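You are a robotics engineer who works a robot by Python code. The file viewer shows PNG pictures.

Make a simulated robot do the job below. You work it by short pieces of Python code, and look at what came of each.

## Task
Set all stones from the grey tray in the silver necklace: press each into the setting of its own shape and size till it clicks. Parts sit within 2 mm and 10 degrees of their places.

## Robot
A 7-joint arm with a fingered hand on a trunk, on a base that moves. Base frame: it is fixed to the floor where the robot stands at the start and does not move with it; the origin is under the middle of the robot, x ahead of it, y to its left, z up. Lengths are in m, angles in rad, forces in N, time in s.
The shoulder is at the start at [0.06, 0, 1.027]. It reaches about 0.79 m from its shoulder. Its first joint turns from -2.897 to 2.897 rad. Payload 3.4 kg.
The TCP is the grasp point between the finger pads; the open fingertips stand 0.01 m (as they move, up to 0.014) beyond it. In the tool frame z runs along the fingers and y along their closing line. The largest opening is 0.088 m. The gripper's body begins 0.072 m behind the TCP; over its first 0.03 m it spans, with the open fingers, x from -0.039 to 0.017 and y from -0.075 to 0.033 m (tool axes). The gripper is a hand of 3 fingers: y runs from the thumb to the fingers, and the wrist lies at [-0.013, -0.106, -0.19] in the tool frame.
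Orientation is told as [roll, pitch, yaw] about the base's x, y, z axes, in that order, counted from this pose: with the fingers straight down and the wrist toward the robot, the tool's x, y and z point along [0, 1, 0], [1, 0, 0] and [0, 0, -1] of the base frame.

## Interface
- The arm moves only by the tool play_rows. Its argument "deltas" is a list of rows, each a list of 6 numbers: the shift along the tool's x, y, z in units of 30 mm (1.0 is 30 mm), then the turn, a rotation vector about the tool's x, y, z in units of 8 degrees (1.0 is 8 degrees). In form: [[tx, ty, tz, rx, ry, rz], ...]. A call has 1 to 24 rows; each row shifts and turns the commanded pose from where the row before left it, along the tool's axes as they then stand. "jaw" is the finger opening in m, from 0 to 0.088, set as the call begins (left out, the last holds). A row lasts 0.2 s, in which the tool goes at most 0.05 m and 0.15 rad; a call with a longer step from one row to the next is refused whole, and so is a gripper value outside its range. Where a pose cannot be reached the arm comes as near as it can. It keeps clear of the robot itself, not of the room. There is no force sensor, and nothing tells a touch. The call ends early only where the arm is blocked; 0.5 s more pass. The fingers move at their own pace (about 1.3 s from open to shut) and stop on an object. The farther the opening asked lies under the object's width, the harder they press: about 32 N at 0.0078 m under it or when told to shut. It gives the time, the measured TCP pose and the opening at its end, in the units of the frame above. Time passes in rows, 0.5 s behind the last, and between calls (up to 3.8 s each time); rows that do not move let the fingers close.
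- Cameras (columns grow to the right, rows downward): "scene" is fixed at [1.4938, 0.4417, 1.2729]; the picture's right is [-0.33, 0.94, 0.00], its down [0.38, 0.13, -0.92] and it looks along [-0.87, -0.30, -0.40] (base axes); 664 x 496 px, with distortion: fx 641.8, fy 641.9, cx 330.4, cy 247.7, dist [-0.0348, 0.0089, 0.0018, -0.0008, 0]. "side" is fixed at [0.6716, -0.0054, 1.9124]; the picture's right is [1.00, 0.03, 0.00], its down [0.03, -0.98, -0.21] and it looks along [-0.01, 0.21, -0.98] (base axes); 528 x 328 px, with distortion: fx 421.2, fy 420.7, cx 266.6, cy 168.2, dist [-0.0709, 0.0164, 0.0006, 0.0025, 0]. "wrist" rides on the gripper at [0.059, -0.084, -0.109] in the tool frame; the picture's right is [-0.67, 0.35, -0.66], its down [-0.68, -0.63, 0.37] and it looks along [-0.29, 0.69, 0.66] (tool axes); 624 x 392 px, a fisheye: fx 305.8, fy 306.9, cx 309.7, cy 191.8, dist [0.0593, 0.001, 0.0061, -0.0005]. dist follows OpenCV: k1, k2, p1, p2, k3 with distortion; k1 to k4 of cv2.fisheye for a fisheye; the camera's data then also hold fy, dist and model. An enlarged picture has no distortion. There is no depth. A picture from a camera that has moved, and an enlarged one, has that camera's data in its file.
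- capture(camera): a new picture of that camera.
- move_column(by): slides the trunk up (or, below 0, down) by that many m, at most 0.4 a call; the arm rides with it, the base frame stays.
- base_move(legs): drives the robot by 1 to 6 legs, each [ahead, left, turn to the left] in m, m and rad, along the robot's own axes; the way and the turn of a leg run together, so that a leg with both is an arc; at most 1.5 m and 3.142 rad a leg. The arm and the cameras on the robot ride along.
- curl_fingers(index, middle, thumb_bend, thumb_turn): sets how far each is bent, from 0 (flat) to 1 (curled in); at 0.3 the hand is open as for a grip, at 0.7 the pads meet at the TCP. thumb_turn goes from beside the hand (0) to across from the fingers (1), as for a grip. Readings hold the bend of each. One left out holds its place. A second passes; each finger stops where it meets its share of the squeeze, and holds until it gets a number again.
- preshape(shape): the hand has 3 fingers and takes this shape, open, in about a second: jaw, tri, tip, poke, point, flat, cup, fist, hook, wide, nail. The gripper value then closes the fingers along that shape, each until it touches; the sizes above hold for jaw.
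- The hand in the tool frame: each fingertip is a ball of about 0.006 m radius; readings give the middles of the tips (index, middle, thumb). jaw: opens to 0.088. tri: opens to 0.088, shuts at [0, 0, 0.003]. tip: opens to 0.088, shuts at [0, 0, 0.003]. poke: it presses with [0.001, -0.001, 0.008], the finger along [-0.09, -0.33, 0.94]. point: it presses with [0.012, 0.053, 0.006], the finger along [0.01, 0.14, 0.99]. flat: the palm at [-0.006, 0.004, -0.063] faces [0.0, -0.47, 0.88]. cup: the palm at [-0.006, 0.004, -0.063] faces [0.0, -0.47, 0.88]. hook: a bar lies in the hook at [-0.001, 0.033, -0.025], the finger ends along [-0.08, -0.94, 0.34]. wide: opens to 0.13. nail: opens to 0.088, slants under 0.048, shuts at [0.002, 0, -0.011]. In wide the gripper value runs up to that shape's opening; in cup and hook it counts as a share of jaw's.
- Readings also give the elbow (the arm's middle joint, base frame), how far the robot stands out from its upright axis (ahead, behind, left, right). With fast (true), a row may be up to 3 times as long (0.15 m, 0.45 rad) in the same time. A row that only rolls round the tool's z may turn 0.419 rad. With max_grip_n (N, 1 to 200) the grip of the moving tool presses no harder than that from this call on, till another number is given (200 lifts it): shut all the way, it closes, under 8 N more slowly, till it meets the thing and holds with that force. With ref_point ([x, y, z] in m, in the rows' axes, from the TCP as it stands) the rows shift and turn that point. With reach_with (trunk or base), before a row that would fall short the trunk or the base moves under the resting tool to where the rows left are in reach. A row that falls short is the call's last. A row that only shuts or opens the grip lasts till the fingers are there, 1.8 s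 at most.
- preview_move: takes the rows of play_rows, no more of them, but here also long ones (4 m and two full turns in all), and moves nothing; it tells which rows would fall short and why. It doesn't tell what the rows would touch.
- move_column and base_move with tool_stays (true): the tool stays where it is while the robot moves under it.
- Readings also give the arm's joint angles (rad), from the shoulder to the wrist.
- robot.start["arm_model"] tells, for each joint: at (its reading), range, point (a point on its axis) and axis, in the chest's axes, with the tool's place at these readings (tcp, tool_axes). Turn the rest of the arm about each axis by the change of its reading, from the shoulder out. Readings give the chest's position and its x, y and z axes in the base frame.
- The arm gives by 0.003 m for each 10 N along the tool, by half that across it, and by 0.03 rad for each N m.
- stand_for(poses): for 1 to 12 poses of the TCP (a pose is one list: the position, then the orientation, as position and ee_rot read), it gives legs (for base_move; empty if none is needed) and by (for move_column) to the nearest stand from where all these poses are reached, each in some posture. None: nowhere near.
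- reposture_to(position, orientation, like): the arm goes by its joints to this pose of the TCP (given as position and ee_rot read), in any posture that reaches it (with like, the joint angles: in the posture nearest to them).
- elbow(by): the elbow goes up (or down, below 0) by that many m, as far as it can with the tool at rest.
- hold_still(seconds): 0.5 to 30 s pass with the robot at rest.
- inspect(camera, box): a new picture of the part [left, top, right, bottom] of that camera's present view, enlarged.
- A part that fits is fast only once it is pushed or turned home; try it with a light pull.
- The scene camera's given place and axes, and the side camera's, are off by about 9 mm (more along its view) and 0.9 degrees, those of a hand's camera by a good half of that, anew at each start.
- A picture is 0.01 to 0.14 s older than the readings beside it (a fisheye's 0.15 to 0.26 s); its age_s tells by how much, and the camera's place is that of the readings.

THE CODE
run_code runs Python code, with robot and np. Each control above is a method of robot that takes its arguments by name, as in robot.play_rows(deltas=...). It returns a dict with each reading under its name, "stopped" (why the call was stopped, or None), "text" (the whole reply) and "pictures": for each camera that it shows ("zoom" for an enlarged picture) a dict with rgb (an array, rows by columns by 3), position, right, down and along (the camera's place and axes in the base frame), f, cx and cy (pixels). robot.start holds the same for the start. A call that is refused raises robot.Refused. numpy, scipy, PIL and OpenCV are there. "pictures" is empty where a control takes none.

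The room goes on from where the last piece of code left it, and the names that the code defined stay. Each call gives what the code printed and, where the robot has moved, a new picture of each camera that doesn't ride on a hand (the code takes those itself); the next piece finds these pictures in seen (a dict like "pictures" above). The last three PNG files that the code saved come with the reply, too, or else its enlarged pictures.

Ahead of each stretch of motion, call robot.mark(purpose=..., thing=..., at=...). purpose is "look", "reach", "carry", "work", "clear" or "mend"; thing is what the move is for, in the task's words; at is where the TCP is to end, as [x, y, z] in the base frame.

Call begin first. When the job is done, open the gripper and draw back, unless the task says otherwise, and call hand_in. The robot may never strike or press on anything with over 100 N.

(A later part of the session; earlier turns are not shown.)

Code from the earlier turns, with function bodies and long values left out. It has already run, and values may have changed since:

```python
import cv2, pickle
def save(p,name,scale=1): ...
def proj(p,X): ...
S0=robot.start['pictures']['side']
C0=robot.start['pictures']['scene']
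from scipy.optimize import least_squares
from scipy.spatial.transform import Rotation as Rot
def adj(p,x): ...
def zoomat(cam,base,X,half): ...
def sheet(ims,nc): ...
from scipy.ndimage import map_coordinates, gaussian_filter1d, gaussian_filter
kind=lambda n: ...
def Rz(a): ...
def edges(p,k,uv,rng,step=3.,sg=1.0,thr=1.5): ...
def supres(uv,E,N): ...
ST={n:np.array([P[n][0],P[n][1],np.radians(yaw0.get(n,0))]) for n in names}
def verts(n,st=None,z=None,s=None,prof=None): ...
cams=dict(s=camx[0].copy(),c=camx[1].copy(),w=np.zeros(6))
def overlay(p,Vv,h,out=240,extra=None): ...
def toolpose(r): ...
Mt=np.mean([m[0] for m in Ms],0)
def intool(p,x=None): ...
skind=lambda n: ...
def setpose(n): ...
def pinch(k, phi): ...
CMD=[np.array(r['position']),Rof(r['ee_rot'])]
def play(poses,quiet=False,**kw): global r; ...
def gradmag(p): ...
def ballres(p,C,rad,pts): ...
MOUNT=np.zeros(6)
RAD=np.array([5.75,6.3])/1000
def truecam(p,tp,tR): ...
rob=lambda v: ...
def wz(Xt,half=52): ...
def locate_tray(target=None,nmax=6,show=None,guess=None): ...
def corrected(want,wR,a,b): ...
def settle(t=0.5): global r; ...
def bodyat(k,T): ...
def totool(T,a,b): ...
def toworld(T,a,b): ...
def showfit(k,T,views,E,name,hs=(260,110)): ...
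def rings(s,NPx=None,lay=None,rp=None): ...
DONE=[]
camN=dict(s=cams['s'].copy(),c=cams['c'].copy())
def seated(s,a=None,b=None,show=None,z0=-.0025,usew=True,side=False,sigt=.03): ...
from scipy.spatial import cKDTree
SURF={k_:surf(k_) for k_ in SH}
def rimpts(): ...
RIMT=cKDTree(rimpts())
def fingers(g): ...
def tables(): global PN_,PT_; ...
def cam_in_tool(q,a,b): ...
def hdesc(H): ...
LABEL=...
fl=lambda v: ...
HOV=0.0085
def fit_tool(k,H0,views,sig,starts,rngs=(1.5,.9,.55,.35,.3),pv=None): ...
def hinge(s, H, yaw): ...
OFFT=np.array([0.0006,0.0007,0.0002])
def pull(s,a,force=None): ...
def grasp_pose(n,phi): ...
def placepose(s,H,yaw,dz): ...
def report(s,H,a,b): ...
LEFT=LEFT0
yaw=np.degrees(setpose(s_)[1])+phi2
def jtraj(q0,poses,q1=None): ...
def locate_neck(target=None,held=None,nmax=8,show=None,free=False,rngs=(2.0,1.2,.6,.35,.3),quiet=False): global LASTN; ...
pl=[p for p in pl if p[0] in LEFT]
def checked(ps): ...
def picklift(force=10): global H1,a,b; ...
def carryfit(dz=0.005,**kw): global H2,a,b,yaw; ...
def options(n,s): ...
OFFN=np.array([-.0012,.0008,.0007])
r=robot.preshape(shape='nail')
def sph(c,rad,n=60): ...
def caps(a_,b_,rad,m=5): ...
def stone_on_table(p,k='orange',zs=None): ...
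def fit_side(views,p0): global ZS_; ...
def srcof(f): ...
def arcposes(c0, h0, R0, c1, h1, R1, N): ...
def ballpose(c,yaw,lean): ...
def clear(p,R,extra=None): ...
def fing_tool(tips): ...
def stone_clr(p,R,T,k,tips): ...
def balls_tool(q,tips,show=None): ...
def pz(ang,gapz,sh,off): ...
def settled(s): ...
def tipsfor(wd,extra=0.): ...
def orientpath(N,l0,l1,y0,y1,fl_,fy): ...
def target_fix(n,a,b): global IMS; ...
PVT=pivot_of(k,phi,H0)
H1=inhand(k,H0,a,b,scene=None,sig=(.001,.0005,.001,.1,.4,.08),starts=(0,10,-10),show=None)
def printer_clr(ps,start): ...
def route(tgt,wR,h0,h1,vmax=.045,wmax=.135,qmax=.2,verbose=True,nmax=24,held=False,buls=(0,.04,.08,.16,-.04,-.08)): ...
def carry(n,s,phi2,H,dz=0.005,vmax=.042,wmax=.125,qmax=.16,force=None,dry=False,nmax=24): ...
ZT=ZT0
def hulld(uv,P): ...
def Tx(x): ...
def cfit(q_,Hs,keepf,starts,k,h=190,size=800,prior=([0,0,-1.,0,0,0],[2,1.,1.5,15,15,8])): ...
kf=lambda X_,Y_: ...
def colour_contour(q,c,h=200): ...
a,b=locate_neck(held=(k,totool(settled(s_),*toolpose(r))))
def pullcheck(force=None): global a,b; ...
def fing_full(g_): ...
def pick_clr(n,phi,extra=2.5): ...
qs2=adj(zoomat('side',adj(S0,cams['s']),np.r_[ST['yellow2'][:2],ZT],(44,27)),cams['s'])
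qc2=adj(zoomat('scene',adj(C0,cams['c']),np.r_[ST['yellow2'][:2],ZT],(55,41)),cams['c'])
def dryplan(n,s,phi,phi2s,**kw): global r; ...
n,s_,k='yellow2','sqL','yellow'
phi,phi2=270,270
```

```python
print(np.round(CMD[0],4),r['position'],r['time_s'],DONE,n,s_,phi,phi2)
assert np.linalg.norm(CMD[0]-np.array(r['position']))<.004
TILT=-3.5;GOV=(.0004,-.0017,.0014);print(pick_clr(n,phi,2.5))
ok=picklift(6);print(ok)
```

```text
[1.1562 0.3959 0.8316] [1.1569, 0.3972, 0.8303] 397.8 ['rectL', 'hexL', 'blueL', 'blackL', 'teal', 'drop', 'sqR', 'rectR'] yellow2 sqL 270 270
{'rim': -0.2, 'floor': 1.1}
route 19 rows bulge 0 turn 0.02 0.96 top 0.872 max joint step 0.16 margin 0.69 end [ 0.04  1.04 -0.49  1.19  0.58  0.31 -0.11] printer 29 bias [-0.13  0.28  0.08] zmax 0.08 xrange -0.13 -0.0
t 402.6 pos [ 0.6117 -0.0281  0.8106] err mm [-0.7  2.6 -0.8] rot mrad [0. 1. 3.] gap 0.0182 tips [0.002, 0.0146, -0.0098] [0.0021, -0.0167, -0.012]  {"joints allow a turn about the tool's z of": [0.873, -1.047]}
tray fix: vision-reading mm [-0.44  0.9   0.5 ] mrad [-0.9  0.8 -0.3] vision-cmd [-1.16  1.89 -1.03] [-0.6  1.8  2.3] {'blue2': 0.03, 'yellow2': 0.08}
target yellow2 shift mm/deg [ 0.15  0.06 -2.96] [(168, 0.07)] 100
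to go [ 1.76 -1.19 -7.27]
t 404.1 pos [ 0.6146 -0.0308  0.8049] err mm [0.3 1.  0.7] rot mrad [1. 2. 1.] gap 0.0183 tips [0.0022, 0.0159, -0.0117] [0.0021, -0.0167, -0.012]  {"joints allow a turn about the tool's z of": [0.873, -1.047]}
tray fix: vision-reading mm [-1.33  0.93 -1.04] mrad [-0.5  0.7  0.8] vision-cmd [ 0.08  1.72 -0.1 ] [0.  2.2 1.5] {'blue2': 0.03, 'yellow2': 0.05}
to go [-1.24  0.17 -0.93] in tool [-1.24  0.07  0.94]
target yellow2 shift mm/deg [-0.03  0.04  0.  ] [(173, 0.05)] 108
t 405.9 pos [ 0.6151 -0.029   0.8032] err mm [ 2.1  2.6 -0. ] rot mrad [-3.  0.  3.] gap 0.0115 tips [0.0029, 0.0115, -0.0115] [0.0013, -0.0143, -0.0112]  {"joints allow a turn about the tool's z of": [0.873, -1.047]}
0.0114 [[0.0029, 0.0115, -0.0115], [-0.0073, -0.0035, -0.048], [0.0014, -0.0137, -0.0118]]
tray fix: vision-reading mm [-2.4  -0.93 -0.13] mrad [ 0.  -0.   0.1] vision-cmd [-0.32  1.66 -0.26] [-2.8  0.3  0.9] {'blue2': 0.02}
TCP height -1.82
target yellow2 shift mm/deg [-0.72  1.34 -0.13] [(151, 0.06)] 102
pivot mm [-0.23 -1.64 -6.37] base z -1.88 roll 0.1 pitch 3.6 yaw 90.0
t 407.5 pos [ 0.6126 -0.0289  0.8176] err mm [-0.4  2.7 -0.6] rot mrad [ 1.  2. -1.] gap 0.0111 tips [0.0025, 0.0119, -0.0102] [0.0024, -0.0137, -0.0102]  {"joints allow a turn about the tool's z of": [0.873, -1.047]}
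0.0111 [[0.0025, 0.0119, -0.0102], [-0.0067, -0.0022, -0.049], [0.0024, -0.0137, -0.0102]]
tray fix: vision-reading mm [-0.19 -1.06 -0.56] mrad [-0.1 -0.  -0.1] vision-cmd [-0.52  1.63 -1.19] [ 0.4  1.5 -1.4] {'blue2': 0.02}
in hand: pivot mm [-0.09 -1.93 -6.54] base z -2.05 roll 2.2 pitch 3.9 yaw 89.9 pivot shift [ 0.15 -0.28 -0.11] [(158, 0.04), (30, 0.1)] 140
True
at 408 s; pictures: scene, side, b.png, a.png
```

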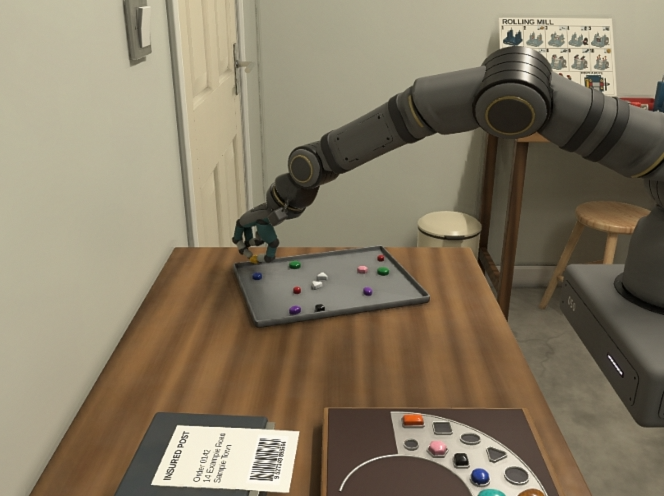

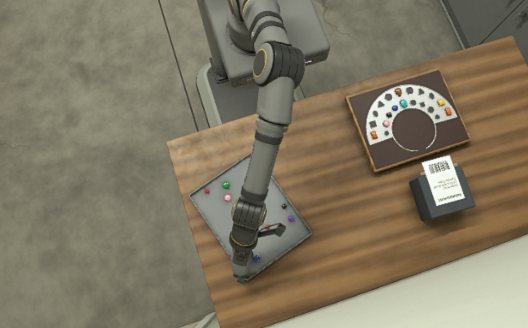

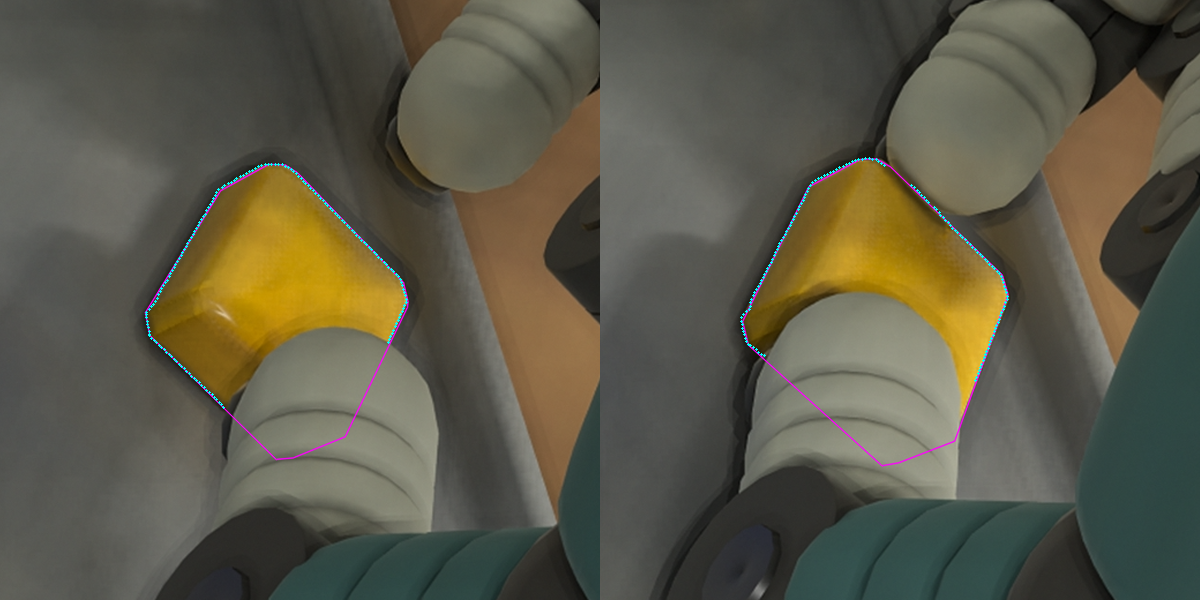

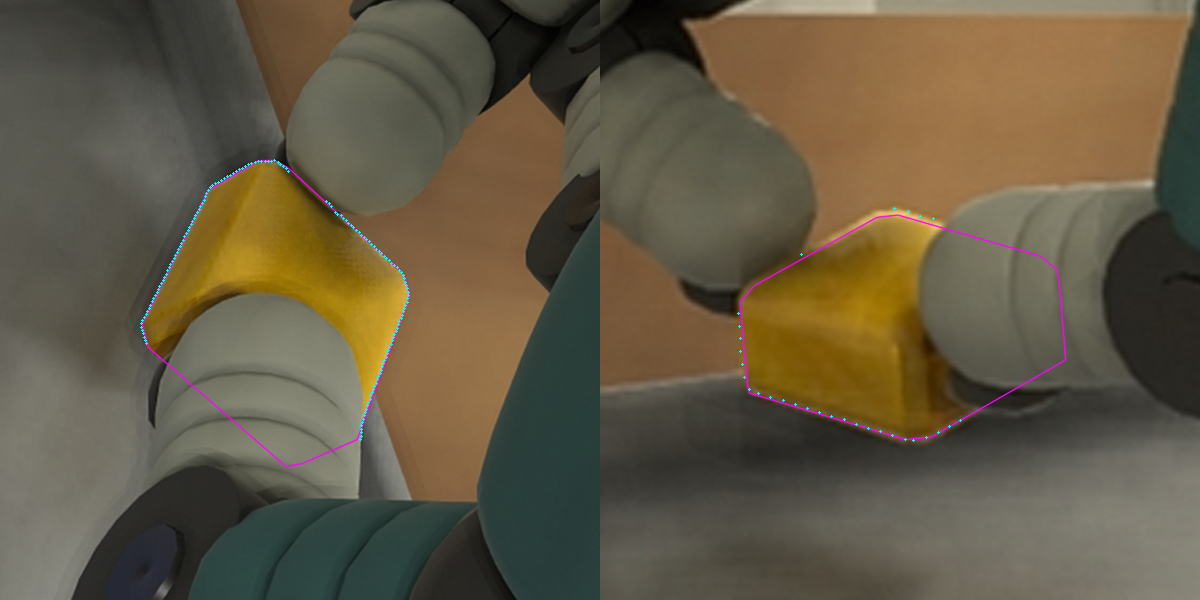

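```python
carryfit()
```

```text
route 19 rows bulge 0 turn 0.02 0.7 top 0.862 max joint step 0.17 margin 0.3 end [-1.78  0.71 -1.12  2.23  0.83  0.1   0.13] printer 105 bias [0.06 0.15 0.04] zmax 0.05 xrange -0.01 0.06
t 413.0 pos [0.9465 0.352  0.8321] err mm [0.6 1.7 0.3] rot mrad [-1.  4. -3.] gap 0.011 tips [0.0035, 0.0102, -0.0103] [0.0024, -0.0137, -0.0102]  {"joints allow a turn about the tool's z of": [2.967, -0.349]}
neck fix: vision-reading mm [-1.56 -0.14  0.23] mrad [-0.5  0.9  2.8] vision-cmd [-1.1   1.26  0.54] [-1.8  4.7  0.3] sd [0.03 0.07 0.09] {'sqL': (42, 0.05), 'ovalL': (127, 0.02), 'redL': (104, 0.05), 'triL': (136, 0.06), 'rectL': (30, 0.08), 'hexL': (44, 0.07), 'blueL': (24, 0.03)}
gap 0.0096 joints [-1.777, 0.702, -1.11, 2.234, 0.773, 0.096, 0.175]
in hand: pivot mm [ 0.1  -1.96 -5.97] base z -1.63 roll 14.8 pitch 5.1 yaw 89.7 pivot shift [ 0.16 -0.02  0.9 ] [(118, 0.03), (30, 0.04)] 108
stone vs sqL (tool x,y; height) mm [ 0.66 -0.43  4.02] yaw -0.9
at 414 s; pictures: scene, side, a.png
```

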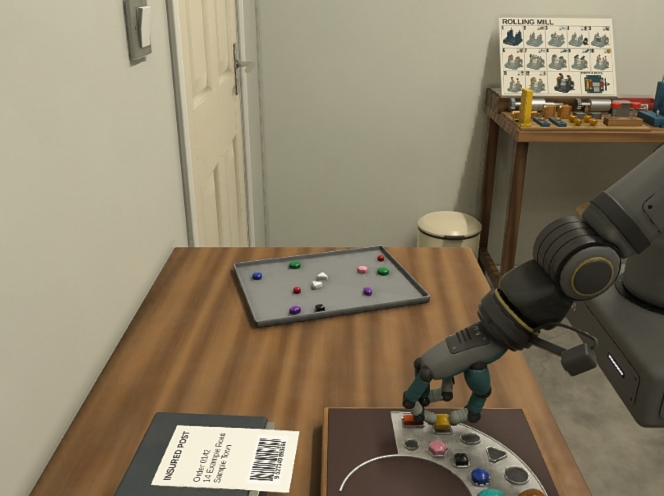

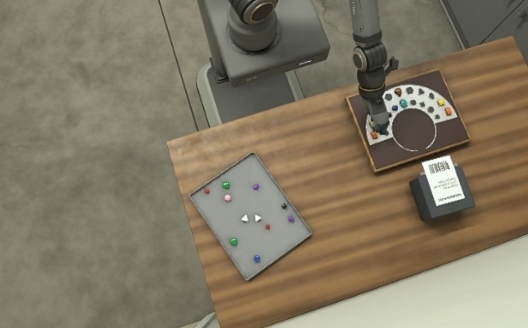

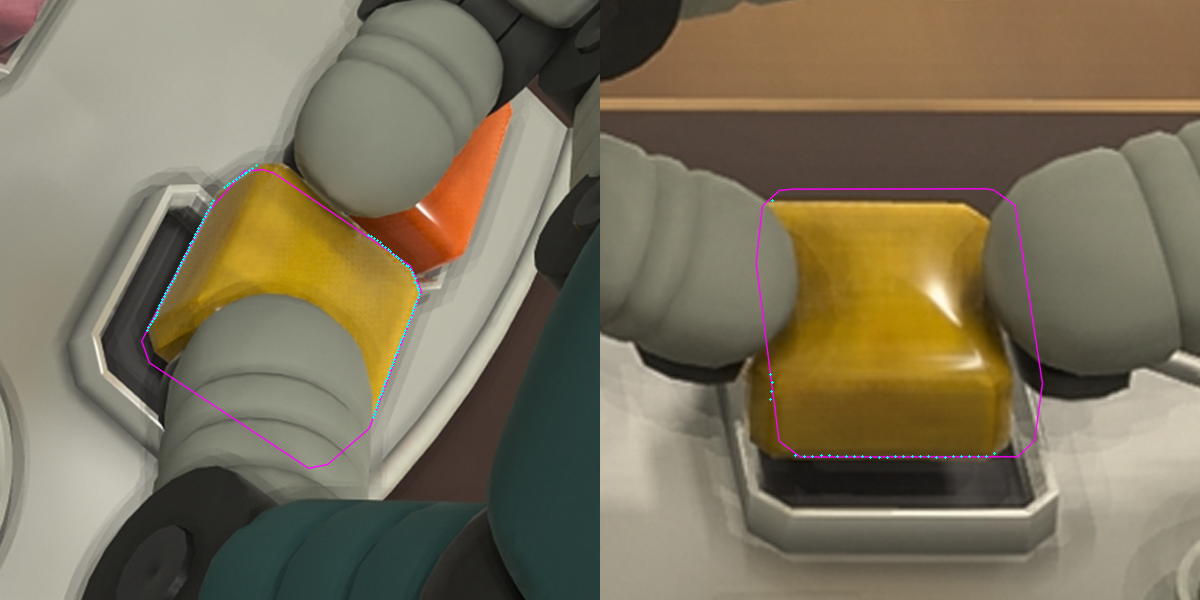

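```python
def inhand2(k,H,a,b,scene=None,sig=(.0012,.0012,.001,.07,.3,.06),show='a.png',rolls=(0,8,16,-8),dys=(0,.0008,-.0008),ring=None):
    vw=[intool(wz(H[0]+[0,0,-.004]),MOUNT)];X=toworld(H,a,b)[0]+[0,0,.004];hs=[220]
    if scene is not None:
        u=proj(adj(C0,scene),X)[0]
        if 15<u[0]<649 and 10<u[1]<486: vw.append(cam_in_tool(adj(zoomat('scene',adj(C0,scene),X,(55,41)),scene),a,b));hs.append(3850*0.018/np.linalg.norm(X-C0['position']))
    out=[]
    for dy in dys:
        d=np.array([0,dy,0]);out.append(fit_tool(k,(H[0]+d,H[1]),vw,sig,rolls,rngs=(1.5,1.1,.8,.55,.35,.3),pv=PVT+d))
    out.sort(key=lambda o:-o[1][0])
    for Hn,(sc,x,E,rs) in out: print('  ',hdesc(Hn),rs,round(sc))
    Hn,(sc,x,E,rs)=out[0];ims=showfit(k,Hn,[(q,None) for q in vw],E,None,hs)
    if ring:
        Rg=(rings(ring)[0]-a)@b
        for im,q,h in zip(ims,vw,hs):
            u=proj(q,bodyat(k,Hn).mean(0))[0];cv2.polylines(im,[((proj(q,Rg)-u+h)*300/h).astype(np.int32)],True,(0,255,0),1)
    if show: save(np.hstack(ims),show)
    return Hn
H2=inhand2(k,H1,a,b,scene=camN['c'],ring=s_,dys=(0,.0008,.0016));report(s_,H2,a,b);print(r['fingertips'])
```

```text
pivot mm [-0.99 -0.48 -4.67] base z -0.20 roll 5.6 pitch 2.2 yaw 91.2 [(136, 0.03), (72, 0.04)] 159
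   pivot mm [-0.97 -0.48 -4.69] base z -0.22 roll 6.0 pitch 2.6 yaw 91.1 [(136, 0.04), (74, 0.04)] 156
   pivot mm [-0.97 -0.47 -4.68] base z -0.21 roll 6.0 pitch 2.6 yaw 91.1 [(136, 0.03), (74, 0.04)] 156
stone vs sqL (tool x,y; height) mm [-0.46  1.2   2.91] yaw 1.2
[[0.0023, 0.0108, -0.0087], [-0.0067, -0.0022, -0.049], [0.0018, -0.0125, -0.0106]]
at 414 s; pictures: a.png
```

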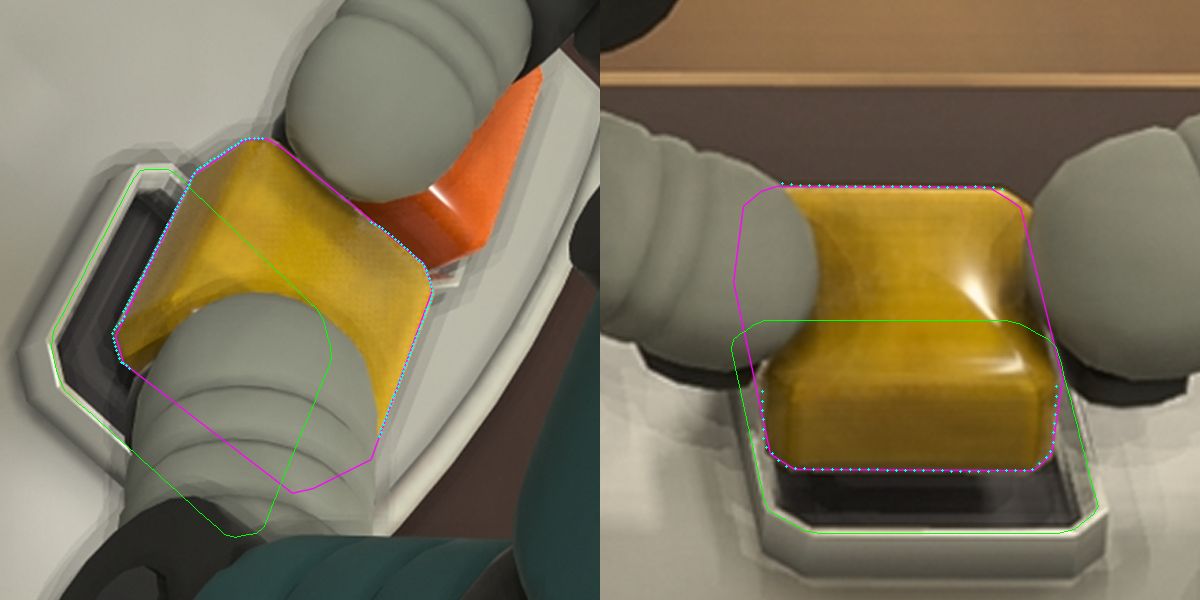

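```python
def seat(s,H,yaw,a,b,over=.0004):
    path,wR=hinge(s,H,yaw);tp_,tR_=corrected(path[0],wR,a,b);off=tp_-path[0];dz=CMD[0][2]-tp_[2]
    robot.mark(purpose='work',thing='press the '+LABEL[skind(s)]+' into its setting',at=fl(path[-1]))
    ps=[tp_+[0,0,dz-.0002]]+[tp_+[0,0,z] for z in np.linspace(dz-.0008,0,max(2,int(dz/.0016)+1))]
    ps+=[p+off for p in (path[1:] if path[0][2]-path[-1][2]>.0012 else path[-1:])];ps[-1]=ps[-1]-[0,0,over]
    play([(p,tR_) for p in ps]);settle()
    a,b=locate_neck(held=(skind(s),totool(settled(s),*toolpose(r))));print('TCP over rim',round((a-setpose(s)[0])[2]*1000,2),'err in tool',np.round(b.T@(a-path[-1])*1000,2),r['finger_gap'],r['fingertips'][::2])
    return a,b
def viewset(s,a,b,name='a.png',size=600):
    B=bodyat(skind(s),settled(s));X=setpose(s)[0];ims=[overlay(truecam(wz((X+[0,0,.002]-a)@b),a,b),B,200,size)]
    if proj(adj(C0,camN['c']),X)[0][1]<490: ims.append(overlay(adj(zoomat('scene',adj(C0,camN['c']),X,(55,41)),camN['c']),B,100,size))
    if name: save(np.hstack(ims),name)
    return ims
def press(s,a,b,force=11,depth=.0042):
    p0=CMD[0].copy();robot.mark(purpose='work',thing='press the '+LABEL[skind(s)]+' till it clicks',at=fl(a))
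    play([(p0-[0,0,depth*f],CMD[1]) for f in(.35,.78,1)],max_grip_n=force);settle()
    a,b=locate_neck(held=(skind(s),totool(settled(s),*toolpose(r))));print('TCP over rim',round((a-setpose(s)[0])[2]*1000,2),r['finger_gap'],r['fingertips'][::2])
    return a,b
PVT=np.array([.0017,H2[0][1],-.0053])
a,b=seat(s_,H2,yaw,a,b);x=seated(s_,a,b,z0=-.002);viewset(s_,a,b)
```

```text
t 414.7 pos [0.9467 0.3531 0.8284] err mm [0.7 1.5 2. ] rot mrad [-3.  2.  2.] gap 0.0096 tips [0.0023, 0.0108, -0.0087] [0.0018, -0.0125, -0.0106]  {"joints allow a turn about the tool's z of": [2.967, -4.363]}
neck fix: vision-reading mm [-1.59 -0.55 -0.26] mrad [ 0.4 -0.3  1.1] vision-cmd [-0.93  1.05  1.62] [-2.5  1.8  3.1] sd [0.03 0.08 0.09] {'sqL': (30, 0.03), 'ovalL': (121, 0.03), 'redL': (104, 0.05), 'triL': (138, 0.05), 'rectL': (27, 0.08), 'hexL': (45, 0.06), 'blueL': (26, 0.0)}
TCP over rim -1.3 err in tool [ 0.09  0.3  -0.66] 0.0096 [[0.0023, 0.0108, -0.0087], [0.0018, -0.0125, -0.0106]]
seated sqL mm [ 0.08 -0.05 -1.14] rot deg [ 0.1 -0.7 -0.1] [(25, 0.04), (27, 0.04)]
at 415 s; pictures: scene, side, a.png
```

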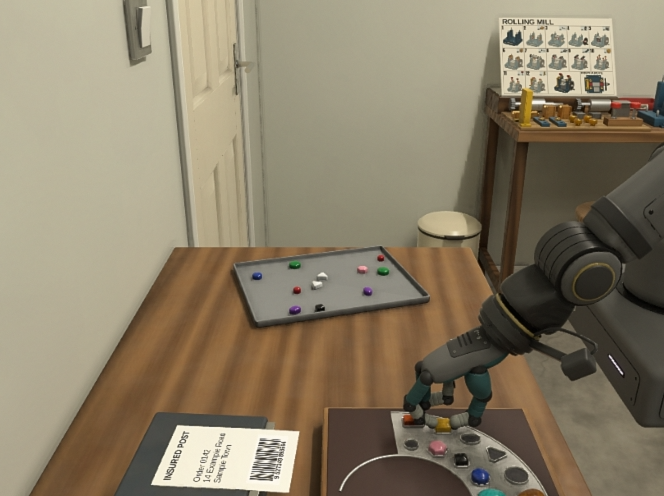

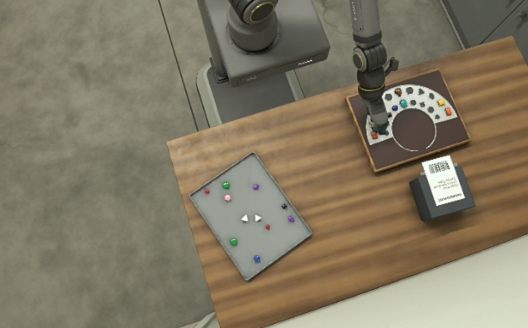

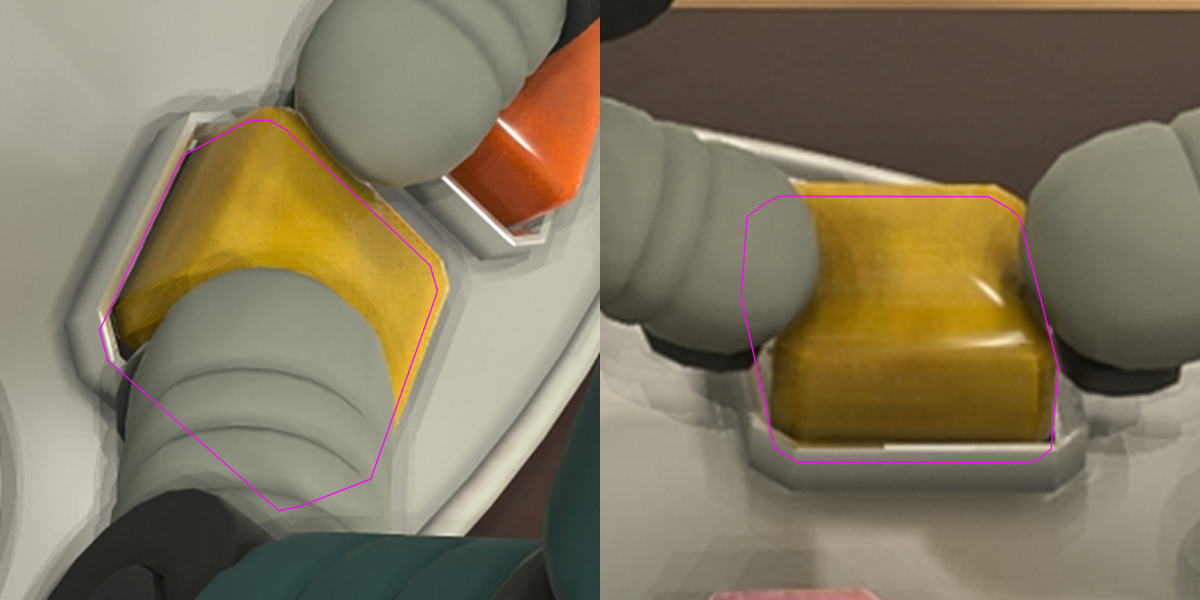

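```python
a,b=press(s_,a,b,force=11,depth=.0042);x=seated(s_,a,b,z0=-.002);im1=viewset(s_,a,b,None)
if x[2]<-.0018:
    a,b=pull(s_,a,7);x=seated(s_,a,b,z0=-.002);im1+=viewset(s_,a,b,None)
save(sheet(im1,2),'a.png')
```

```text
t 416.1 pos [0.9454 0.3525 0.8259] err mm [-0.6  0.9  3.7] rot mrad [-2. -1.  2.] gap 0.0111 tips [0.0028, 0.0109, -0.0101] [0.0014, -0.013, -0.0125]  {"joints allow a turn about the tool's z of": [2.967, -4.363]}
neck fix: vision-reading mm [-0.79  0.02  0.24] mrad [-0.4  0.  -0.6] vision-cmd [-1.43  0.92  3.92] [-2.3 -0.6  1.6] sd [0.03 0.08 0.09] {'sqL': (32, 0.01), 'ovalL': (120, 0.03), 'redL': (103, 0.05), 'triL': (137, 0.05), 'rectL': (22, 0.08), 'hexL': (46, 0.06), 'blueL': (31, 0.01)}
TCP over rim -3.2 0.0114 [[0.0028, 0.0109, -0.0101], [0.0014, -0.013, -0.0125]]
seated sqL mm [-0.01  0.02 -2.1 ] rot deg [ 0.4 -0.1 -0.2] [(45, 0.02), (28, 0.05)]
t 417.9 pos [0.9441 0.3527 0.8314] err mm [-1.9  1.1 -0.2] rot mrad [-1.  1.  1.] gap 0.0002 tips [0.0028, 0.0048, -0.0103] [0.0026, -0.0083, -0.0116]  {"joints allow a turn about the tool's z of": [2.967, -0.349]}
neck fix: vision-reading mm [0.92 0.17 0.96] mrad [-0.6  2.7  1. ] vision-cmd [-1.12  1.27  0.62] [-1.8  3.3  2.1] sd [0.03 0.03 0.06] {'sqL': (4, 0.02), 'ovalL': (129, 0.03), 'redL': (104, 0.04), 'triL': (137, 0.04), 'greenL': (171, 0.04), 'hexL': (45, 0.07), 'blueL': (23, 0.01)}
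TCP over rim 2.92 gap 0.0001 [[0.0022, 0.0022, -0.0103], [-0.0083, -0.0025, -0.0419], [0.0023, -0.0056, -0.0122]]
seated sqL mm [ 0.01  0.02 -1.99] rot deg [-0.4  0.  -0. ] [(11, 0.04), (16, 0.07)]
at 418 s; pictures: scene, side, a.png
```

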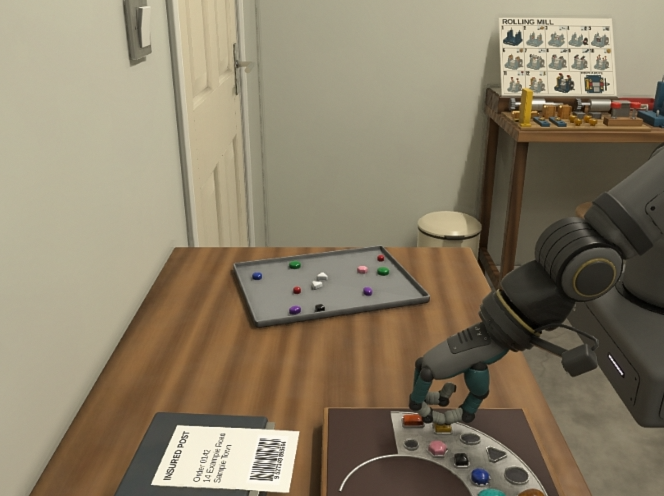

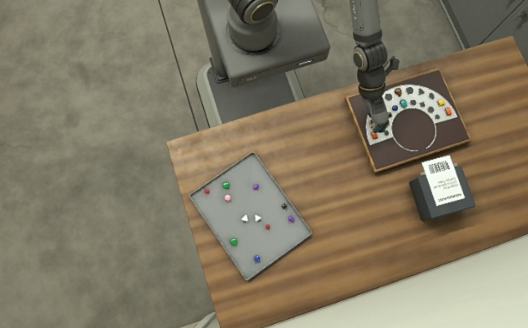

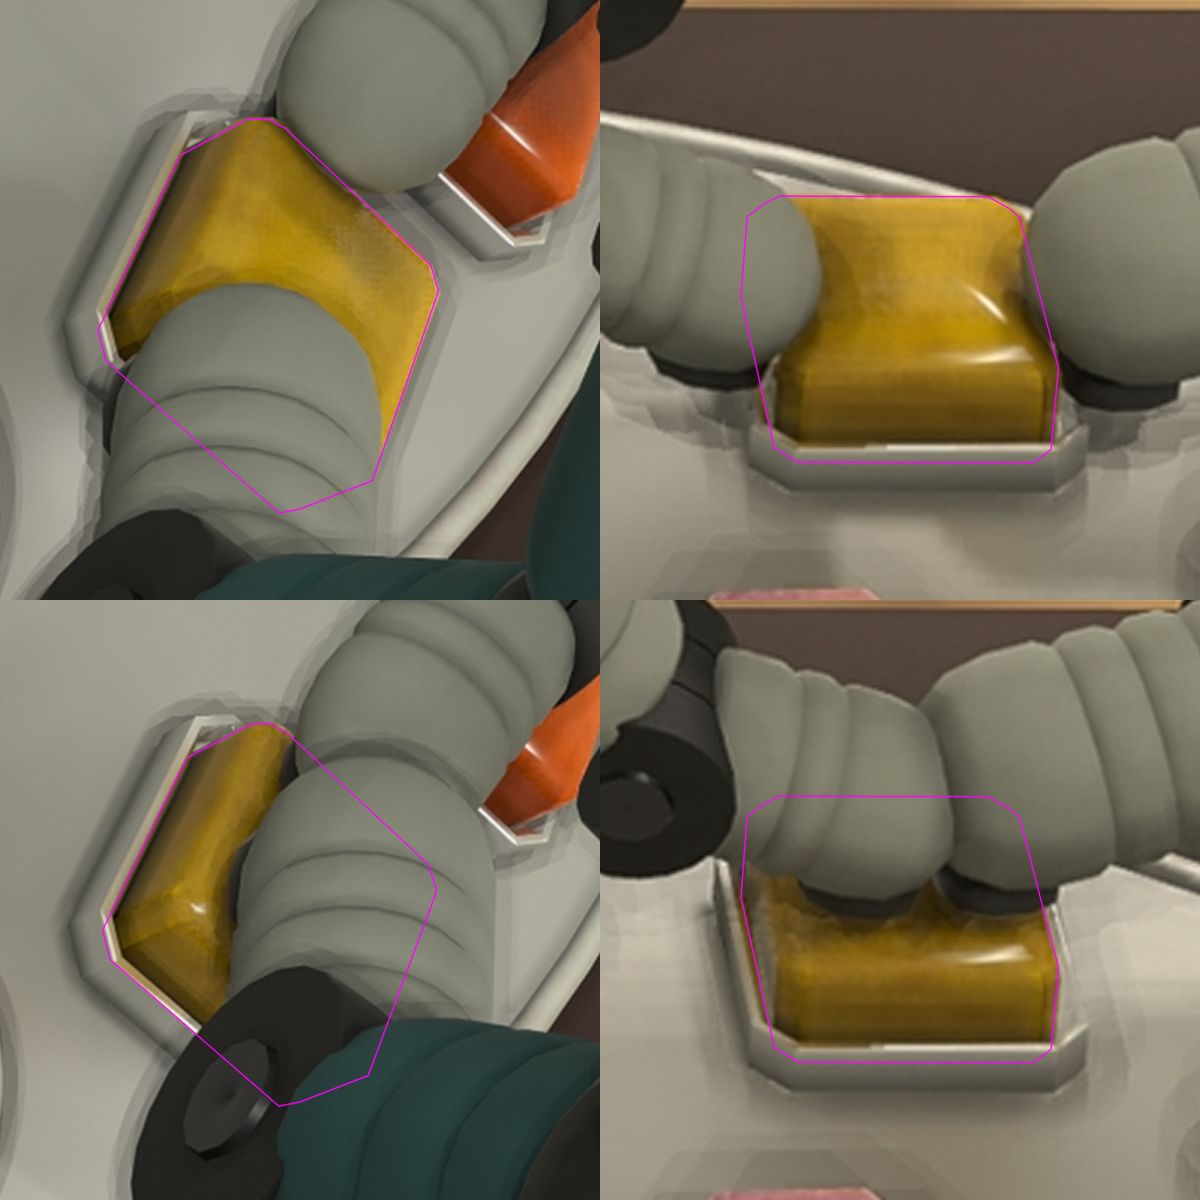

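```python
DONE.append(s_);TILT=0;GOV=None
def arc_edges(q,C,rad,dirw,half,rng,N=36):
    v=C-q['position'];v/=np.linalg.norm(v);e1=dirw-v*(v@dirw);e1/=np.linalg.norm(e1);e2=np.cross(v,e1)
    an=np.radians(np.linspace(-half,half,N));d=np.linspace(-rng,rng,41)/1000
    X=C+(np.cos(an)[:,None,None]*e1+np.sin(an)[:,None,None]*e2)*(rad+d)[None,:,None];uv=proj(q,X.reshape(-1,3)).reshape(N,41,2)
    gm=map_coordinates(gradmag(q),[uv[...,1],uv[...,0]],order=1);return uv[np.arange(N),gm.argmax(1)]
def scene_fix(n,a,b,show=None):
    # slide the hand along the wrist camera's ray to the stone till the fingertip balls match the scene picture
    k=kind(n);Vv=verts(n);X=Vv.mean(0);q=adj(zoomat('scene',adj(C0,cams['c']),X+[0,0,.004],(55,41)),cams['c']);ppm=q['f']/((X-q['position'])@q['along'])/1000
    sh=np.zeros(2);mv=lambda s:q['right']*s[0]+q['down']*s[1]
    for rng in(1.2,.7,.5):
        e,nn=edges(q,k,proj(q,Vv+mv(sh)),max(2,rng*ppm),step=2,sg=1.2,thr=1.)
        sh=least_squares(lambda s:np.r_[rob(supres(proj(q,Vv+mv(s)),e,nn)/ppm/(rng/3))*.35,s/.0006],sh,x_scale=1e-3).x
    qT=intool(wz(np.array([.002,0,-.010])),MOUNT);tips=np.array(r['fingertips']);Bt=[]
    for i,z0,dw in((0,-.0102,[.3,-.6,.75]),(2,-.0115,[0,1,-.2])):
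        C=np.array([.002,tips[i][1],z0]);C0_=C.copy()
        for rng in(1.3,.7,.35):
            ew=arc_edges(qT,C,RAD[i//2],np.array(dw,float),65,rng)
            C=least_squares(lambda C:np.r_[ballres(qT,C,RAD[i//2],ew)/(rng/4)*.5,(C-C0_)/[.0006,.0007,.0004]],C,loss='cauchy',x_scale=1e-3).x
        Bt.append(C)
    ray_=a+b@(Mt+MOUNT[:3])-X;ray_/=ray_[2];t=np.zeros(4)
    cen=lambda t,j:a+b@Bt[j]+ray_*t[0]+t[1:]+mv(sh)
    for rng in(1.8,1.1,.6):
        Es=[arc_edges(q,cen(t,j),RAD[j],b@np.array([0,(-1,1)[j],-.45]),70,rng) for j in(0,1)]
        t=least_squares(lambda t:np.concatenate([ballres(q,cen(t,j),RAD[j],Es[j])/(rng/4)*.5 for j in(0,1)]+[t/[.0015,.0002,.0002,.0002]]),t,loss='cauchy',x_scale=1e-3).x
    rs=[round(float(np.median(np.abs(ballres(q,cen(t,j),RAD[j],Es[j])))),2) for j in(0,1)]
    print('scene fix: hand higher by %.2f mm'%(t[0]*1000),'rest',np.round(t[1:]*1000,2),'stone shift',np.round(sh*1000,2),'balls',np.round(np.array(Bt)*1000,1).tolist(),rs)
    im=overlay(q,Vv+mv(sh),110,600);u=proj(q,(Vv+mv(sh)).mean(0))[0]
    for e_ in Es:
        for p in (e_-u+110)*300/110: cv2.circle(im,(int(p[0]),int(p[1])),1,(0,255,255),-1)
    if show: save(im,show)
    return a+ray_*t[0],im
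n,s_,k='white2','triL','white';phi,phi2=300,180;GOV=(.0014,-.0019,.0017)
for ph in(300,240): print(ph,pick_clr(n,ph));dryplan(n,s_,ph,(180,240) if ph==300 else (120,))
```

```text
300 {'rim': 75.3, 'floor': 2.0, 'red2': 3.0}
approach route 18 rows bulge 0.16 turn 0.25 0.97 top 0.872 max joint step 0.19 margin 0.33 end [ 0.72  0.71  0.34  1.71  0.68  0.32 -1.36] printer 102 bias [ 0.07 -0.    0.29] zmax 0.29 xrange 0.0 0.07
carry 180 route 19 rows bulge -0.04 turn 0.25 0.97 top 0.862 max joint step 0.17 margin 0.13 end [-0.56  0.36  0.38  2.22  1.75 -0.63 -1.04] printer 136 bias [ 0.11  0.34 -0.09] zmax -0.0 xrange -0.0 0.11
carry 240 route 19 rows bulge -0.04 turn 0.25 0.97 top 0.862 max joint step 0.17 margin 0.13 end [-0.56  0.36  0.38  2.22  1.75 -0.63 -1.04] printer 136 bias [ 0.11  0.34 -0.09] zmax -0.0 xrange -0.0 0.11
240 {'rim': 55.1, 'floor': 2.0}
approach route 13 rows bulge 0 turn 0.02 0.96 top 0.864 max joint step 0.18 margin 0.29 end [-0.54  0.91 -0.93  1.79  0.87  0.29  0.04] printer 106 bias [ 0.17  0.15 -0.08] zmax -0.0 xrange 0.0 0.17
carry 120 route 15 rows bulge 0.16 turn 0.02 0.96 top 0.862 max joint step 0.15 margin 0.72 end [-1.92  1.33 -1.39  1.73  0.7   1.22  1.46] printer 124 bias [ 0.19 -0.01  0.11] zmax 0.11 xrange -0.0 0.19
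at 418 s; pictures: none, as the robot has not moved
```

```python
def fix(n,show=None):
    a,b=locate_tray(n);st,sc,H=target_fix(n,a,b);im0=IMS[0];d=st-ST[n]
    a=a-np.r_[d[:2],0];ST[n][2]=st[2];a,im=scene_fix(n,a,b)
    if show: save(np.hstack([im0,im]),show)
    return a,b,d,sc,[im0,im]
def goover(n,phi,extra=.003):
    want,wR,wd=grasp_pose(n,phi);ps=route(want+[0,0,HOV]-OFFT,wR,.035,.045,vmax=.048,wmax=.145);checked(ps)
    robot.mark(purpose='reach',thing=LABEL[kind(n)],at=fl(want))
    play(ps,jaw=float(wd+extra));settle()
phi,phi2=240,120
goover(n,phi);a,b,d,sc,ims=fix(n,'a.png');want,wR,wd=grasp_pose(n,phi);print('to go in tool',np.round(b.T@(want-a)*1000,2))
```

```text
route 13 rows bulge 0 turn 0.02 0.96 top 0.864 max joint step 0.18 margin 0.29 end [-0.54  0.91 -0.93  1.79  0.87  0.29  0.04] printer 106 bias [ 0.17  0.15 -0.08] zmax -0.0 xrange 0.0 0.17
t 422.2 pos [0.6396 0.0923 0.8109] err mm [-0.1  2.  -0.3] rot mrad [2. 0. 4.] gap 0.0166 tips [0.0024, 0.0152, -0.0097] [0.0018, -0.0157, -0.0116]  {"joints allow a turn about the tool's z of": [1.745, -2.443]}
tray fix: vision-reading mm [-0.18  0.1   0.07] mrad [ 0.   1.  -2.2] vision-cmd [-0.23  2.19 -0.22] [2.2 1.  1.7] {'red2': 0.07, 'black2': 0.09, 'purple2': 0.07, 'pink1': 0.06, 'blue2': 0.04, 'white2': 0.07}
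target white2 shift mm/deg [-0.03 -0.05  0.73] [(143, 0.02)] 130
scene fix: hand higher by -0.30 mm rest [ 0.    0.05 -0.03] stone shift [-0.17 -0.3 ] balls [[2.2, 14.9, -9.9], [2.2, -15.2, -11.6]] [0.09, 0.16]
to go in tool [1.6  0.84 7.78]
at 423 s; pictures: scene, side, a.png
```

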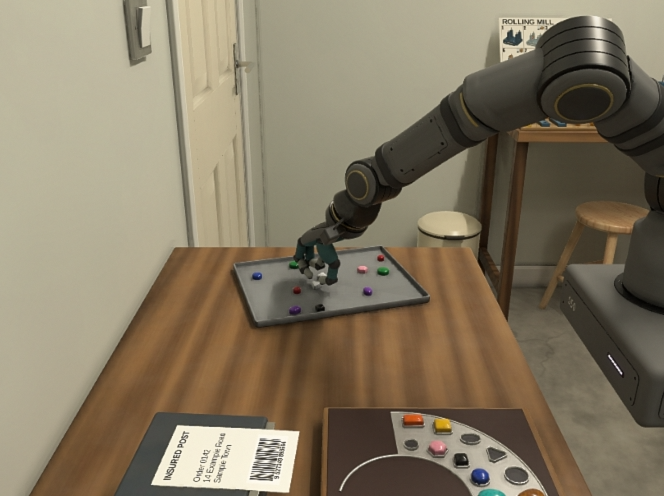

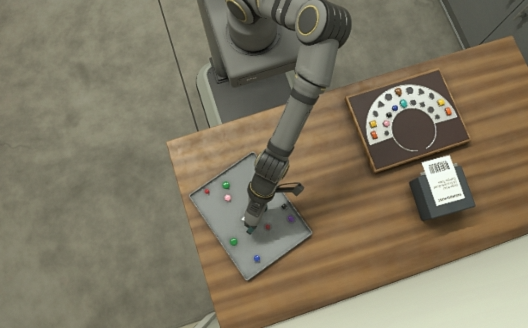

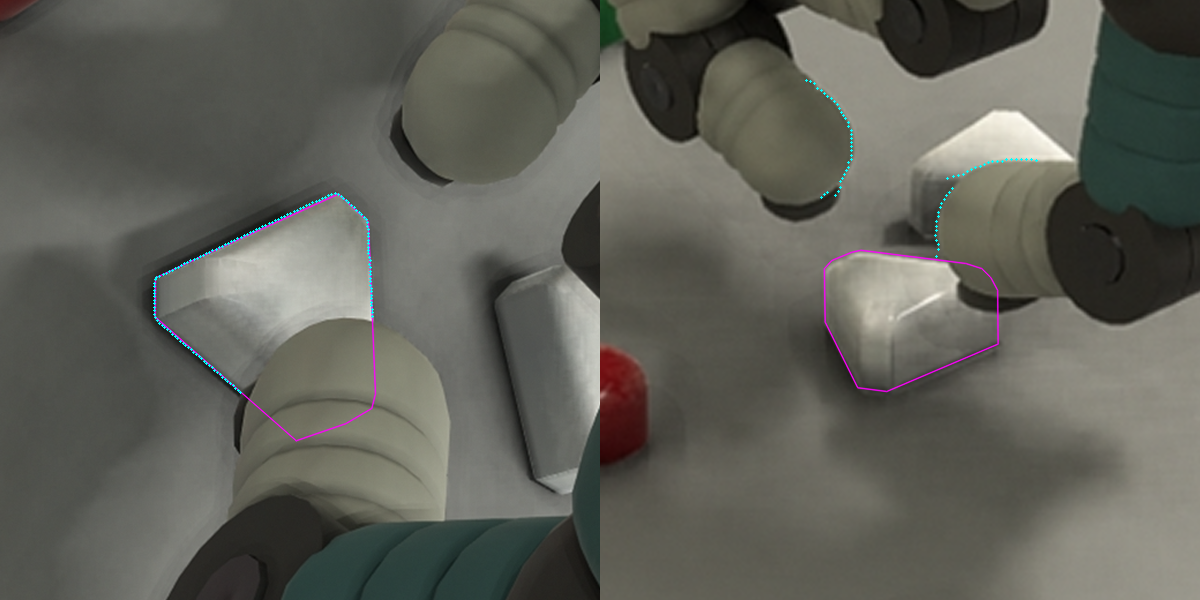

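```python
def godown(n,phi,a,b):
    want,wR,wd=grasp_pose(n,phi);tp_,tR_=corrected(want,wR,a,b);dz=CMD[0][2]-tp_[2]
    play([(tp_+[0,0,dz*f],tR_) for f in(.7,.3,.06,0)]);settle()
    a,b,d,sc,ims=fix(n);want,wR,wd=grasp_pose(n,phi);print('to go in tool',np.round(b.T@(want-a)*1000,2),'yaw',round(np.degrees(Rot.from_matrix(b.T@wR).as_rotvec()[2]),1));return a,b,d,sc,ims
def shut(n,phi,a,b,force=6,tol=.0003):
    global PVT
    want,wR,wd=grasp_pose(n,phi);d=b.T@(want-a);t0,_=locate_tray(None) if len(LEFT)>3 else toolpose(r)
    if abs(d[1])<.0008: d[1]=0
    if -.0005<d[2]<.0003: d[2]=0
    if abs(d[0])<tol: d[0]=0
    d=b@d
    if np.any(d): play([(CMD[0]+d,CMD[1])]*4,jaw=0.0,max_grip_n=force)
    else: play([(CMD[0],CMD[1])],jaw=0.0,max_grip_n=force)
    settle();print(r['finger_gap'],r['fingertips'][::2])
    keepL=list(LEFT);LEFT.remove(n);t1,b1=locate_tray(None) if len(keepL)>3 else toolpose(r);LEFT[:]=keepL
    a=a+(t1-t0 if len(keepL)>3 else d)
    st,sc,H=target_fix(n,a,b);tp=r['fingertips'];print('TCP height',round((a[2]-ZT)*1000,2),hdesc(H),'fingers say y',round((tp[0][1]+tp[2][1])*500+.65,2))
    PVT=np.array([.0017,(H[0]+H[1]@np.r_[pinch(kind(n),phi)[0],0])[1],-.0053]);return a,b,H
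def liftup(n,s,H0,a,b):
    robot.mark(purpose='carry',thing=LABEL[kind(n)],at=fl(setpose(s)[0]));c0=CMD[0].copy()
    play([(CMD[0]+[0,0,dz],CMD[1]) for dz in(.003,.010,.015)]);settle();LEFT.remove(n)
    a,b=locate_tray(None) if len(LEFT)>2 else (a+CMD[0]-c0-[0,0,.0007],b)
    return a,b,inhand2(kind(n),H0,a,b,scene=cams['c'],sig=(.0006,.0005,.0007,.07,.3,.06),dys=(0,))
GOV=(.00155,-.0019,.0017)
a,b,d,sc,ims=godown(n,phi,a,b);save(np.hstack(ims),'a.png')
```

```text
t 423.6 pos [0.6412 0.0901 0.8038] err mm [0.6 1.2 0.4] rot mrad [5. 2. 2.] gap 0.0166 tips [0.0024, 0.0152, -0.0097] [0.0018, -0.0157, -0.0116]  {"joints allow a turn about the tool's z of": [1.745, -2.443]}
tray fix: vision-reading mm [-0.62  0.72  0.24] mrad [-0.6  0.2 -2.1] vision-cmd [-0.09  1.79  0.63] [ 4.3  2.2 -0.2] {'red2': 0.07, 'black2': 0.1, 'purple2': 0.08, 'pink1': 0.05, 'blue2': 0.03, 'white2': 0.05}
target white2 shift mm/deg [-0.03 -0.07  1.64] [(147, 0.04)] 114
scene fix: hand higher by -0.24 mm rest [ 0.04 -0.13  0.01] stone shift [-0.03 -0.24] balls [[2.2, 14.9, -9.9], [2.2, -15.2, -11.7]] [0.11, 0.18]
to go in tool [-0.26 -0.21  0.91] yaw -1.7
at 424 s; pictures: scene, side, a.png
```

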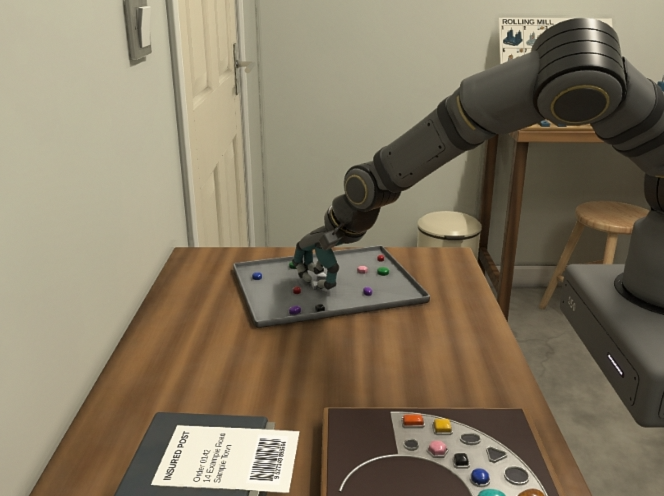

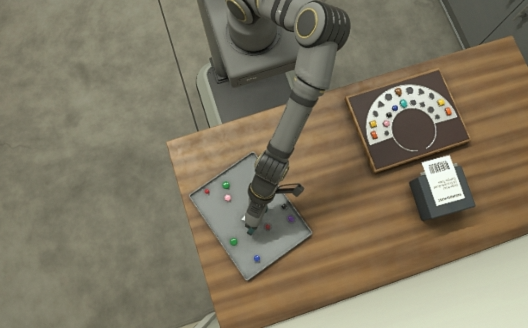

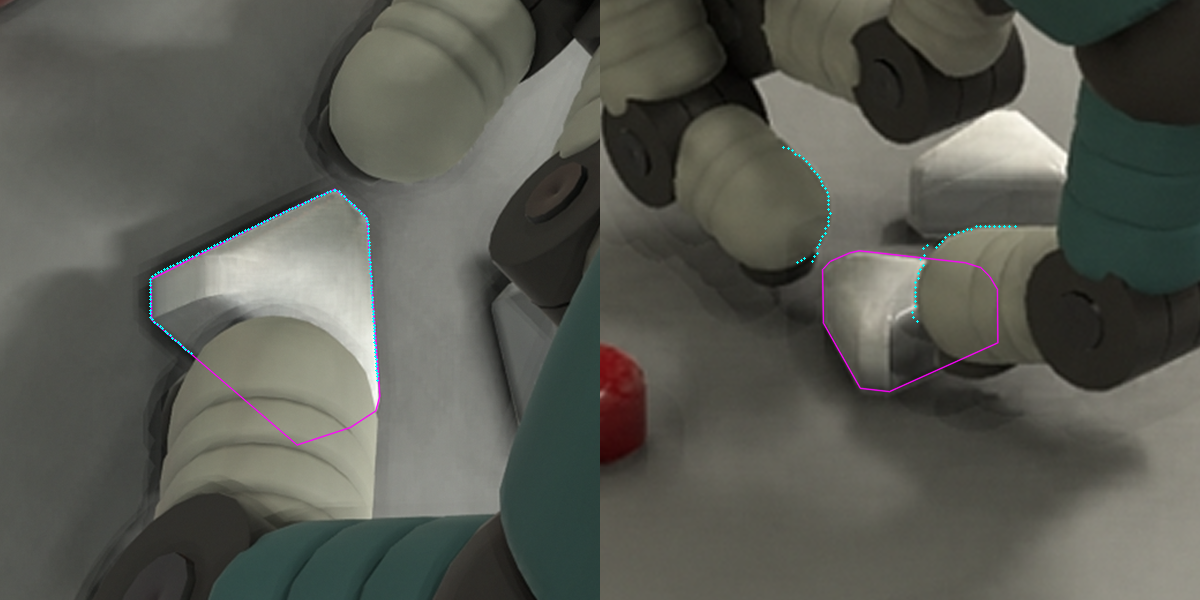

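```python
a,b,H0=shut(n,phi,a,b,6,tol=.00025);save(IMS[0],'a.png')
```

```text
tray fix: vision-reading mm [-0.61  0.71  0.25] mrad [-0.5  0.1 -2. ] vision-cmd [-0.09  1.78  0.64] [ 4.4  2.  -0.2] {'red2': 0.06, 'black2': 0.09, 'purple2': 0.07, 'pink1': 0.06, 'blue2': 0.03}
t 425.6 pos [0.6406 0.0903 0.8027] err mm [0.3 1.3 0.2] rot mrad [4. 0. 2.] gap 0.0111 tips [0.0027, 0.01, -0.0102] [0.0024, -0.012, -0.012]  {"joints allow a turn about the tool's z of": [1.745, -2.443]}
0.0111 [[0.0027, 0.01, -0.0102], [0.0024, -0.012, -0.012]]
tray fix: vision-reading mm [-0.23  0.37  0.26] mrad [ 0.2  1.9 -2.5] vision-cmd [0.03 1.72 0.47] [ 4.2  2.1 -0.6] {'red2': 0.07, 'black2': 0.1, 'purple2': 0.09, 'pink1': 0.05, 'blue2': 0.03}
target white2 shift mm/deg [0.73 0.42 1.24] [(100, 0.02)] 93
TCP height -2.07 pivot mm [ 1.82 -3.05 -6.57] base z -2.07 roll -0.1 pitch -0.1 yaw 123.0 fingers say y -0.35
at 426 s; pictures: scene, side, a.png
```

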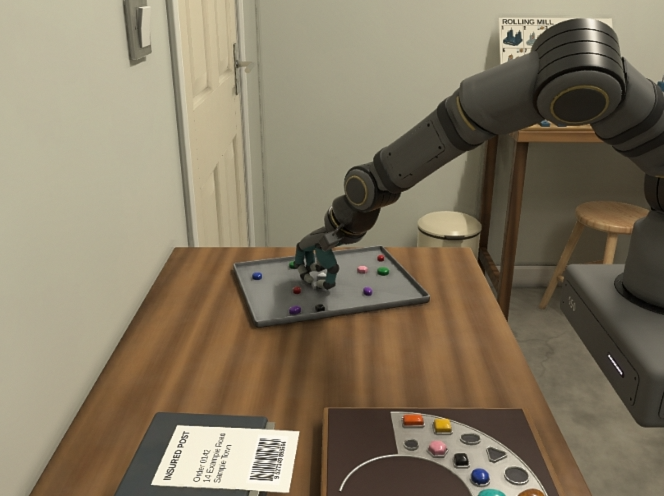

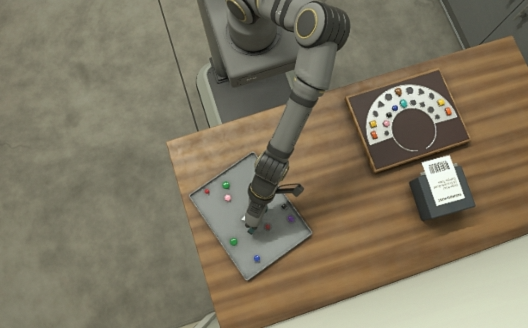

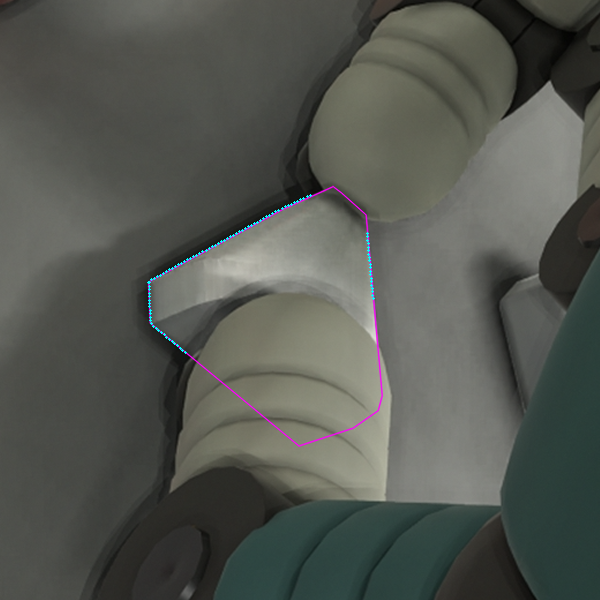

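```python
a,b,H1=liftup(n,s_,H0,a,b);print(r['finger_gap'],r['fingertips'][::2])
```

```text
t 427.2 pos [0.6406 0.0901 0.8173] err mm [ 0.3  1.1 -0.2] rot mrad [4. 0. 2.] gap 0.0108 tips [0.0027, 0.01, -0.0102] [0.0024, -0.012, -0.012]  {"joints allow a turn about the tool's z of": [1.745, -2.443]}
tray fix: vision-reading mm [0.08 0.85 0.5 ] mrad [-0.7  0.9 -2.6] vision-cmd [0.24 2.   0.31] [ 4.2  2.9 -0.7] {'red2': 0.08, 'black2': 0.09, 'purple2': 0.08, 'pink1': 0.06, 'blue2': 0.04}
   pivot mm [ 1.95 -3.09 -6.15] base z -1.67 roll 5.4 pitch -0.9 yaw 125.5 [(94, 0.04), (1, 0.18)] 74
0.0108 [[0.0027, 0.01, -0.0102], [0.0024, -0.012, -0.012]]
at 428 s; pictures: scene, side, a.png
```

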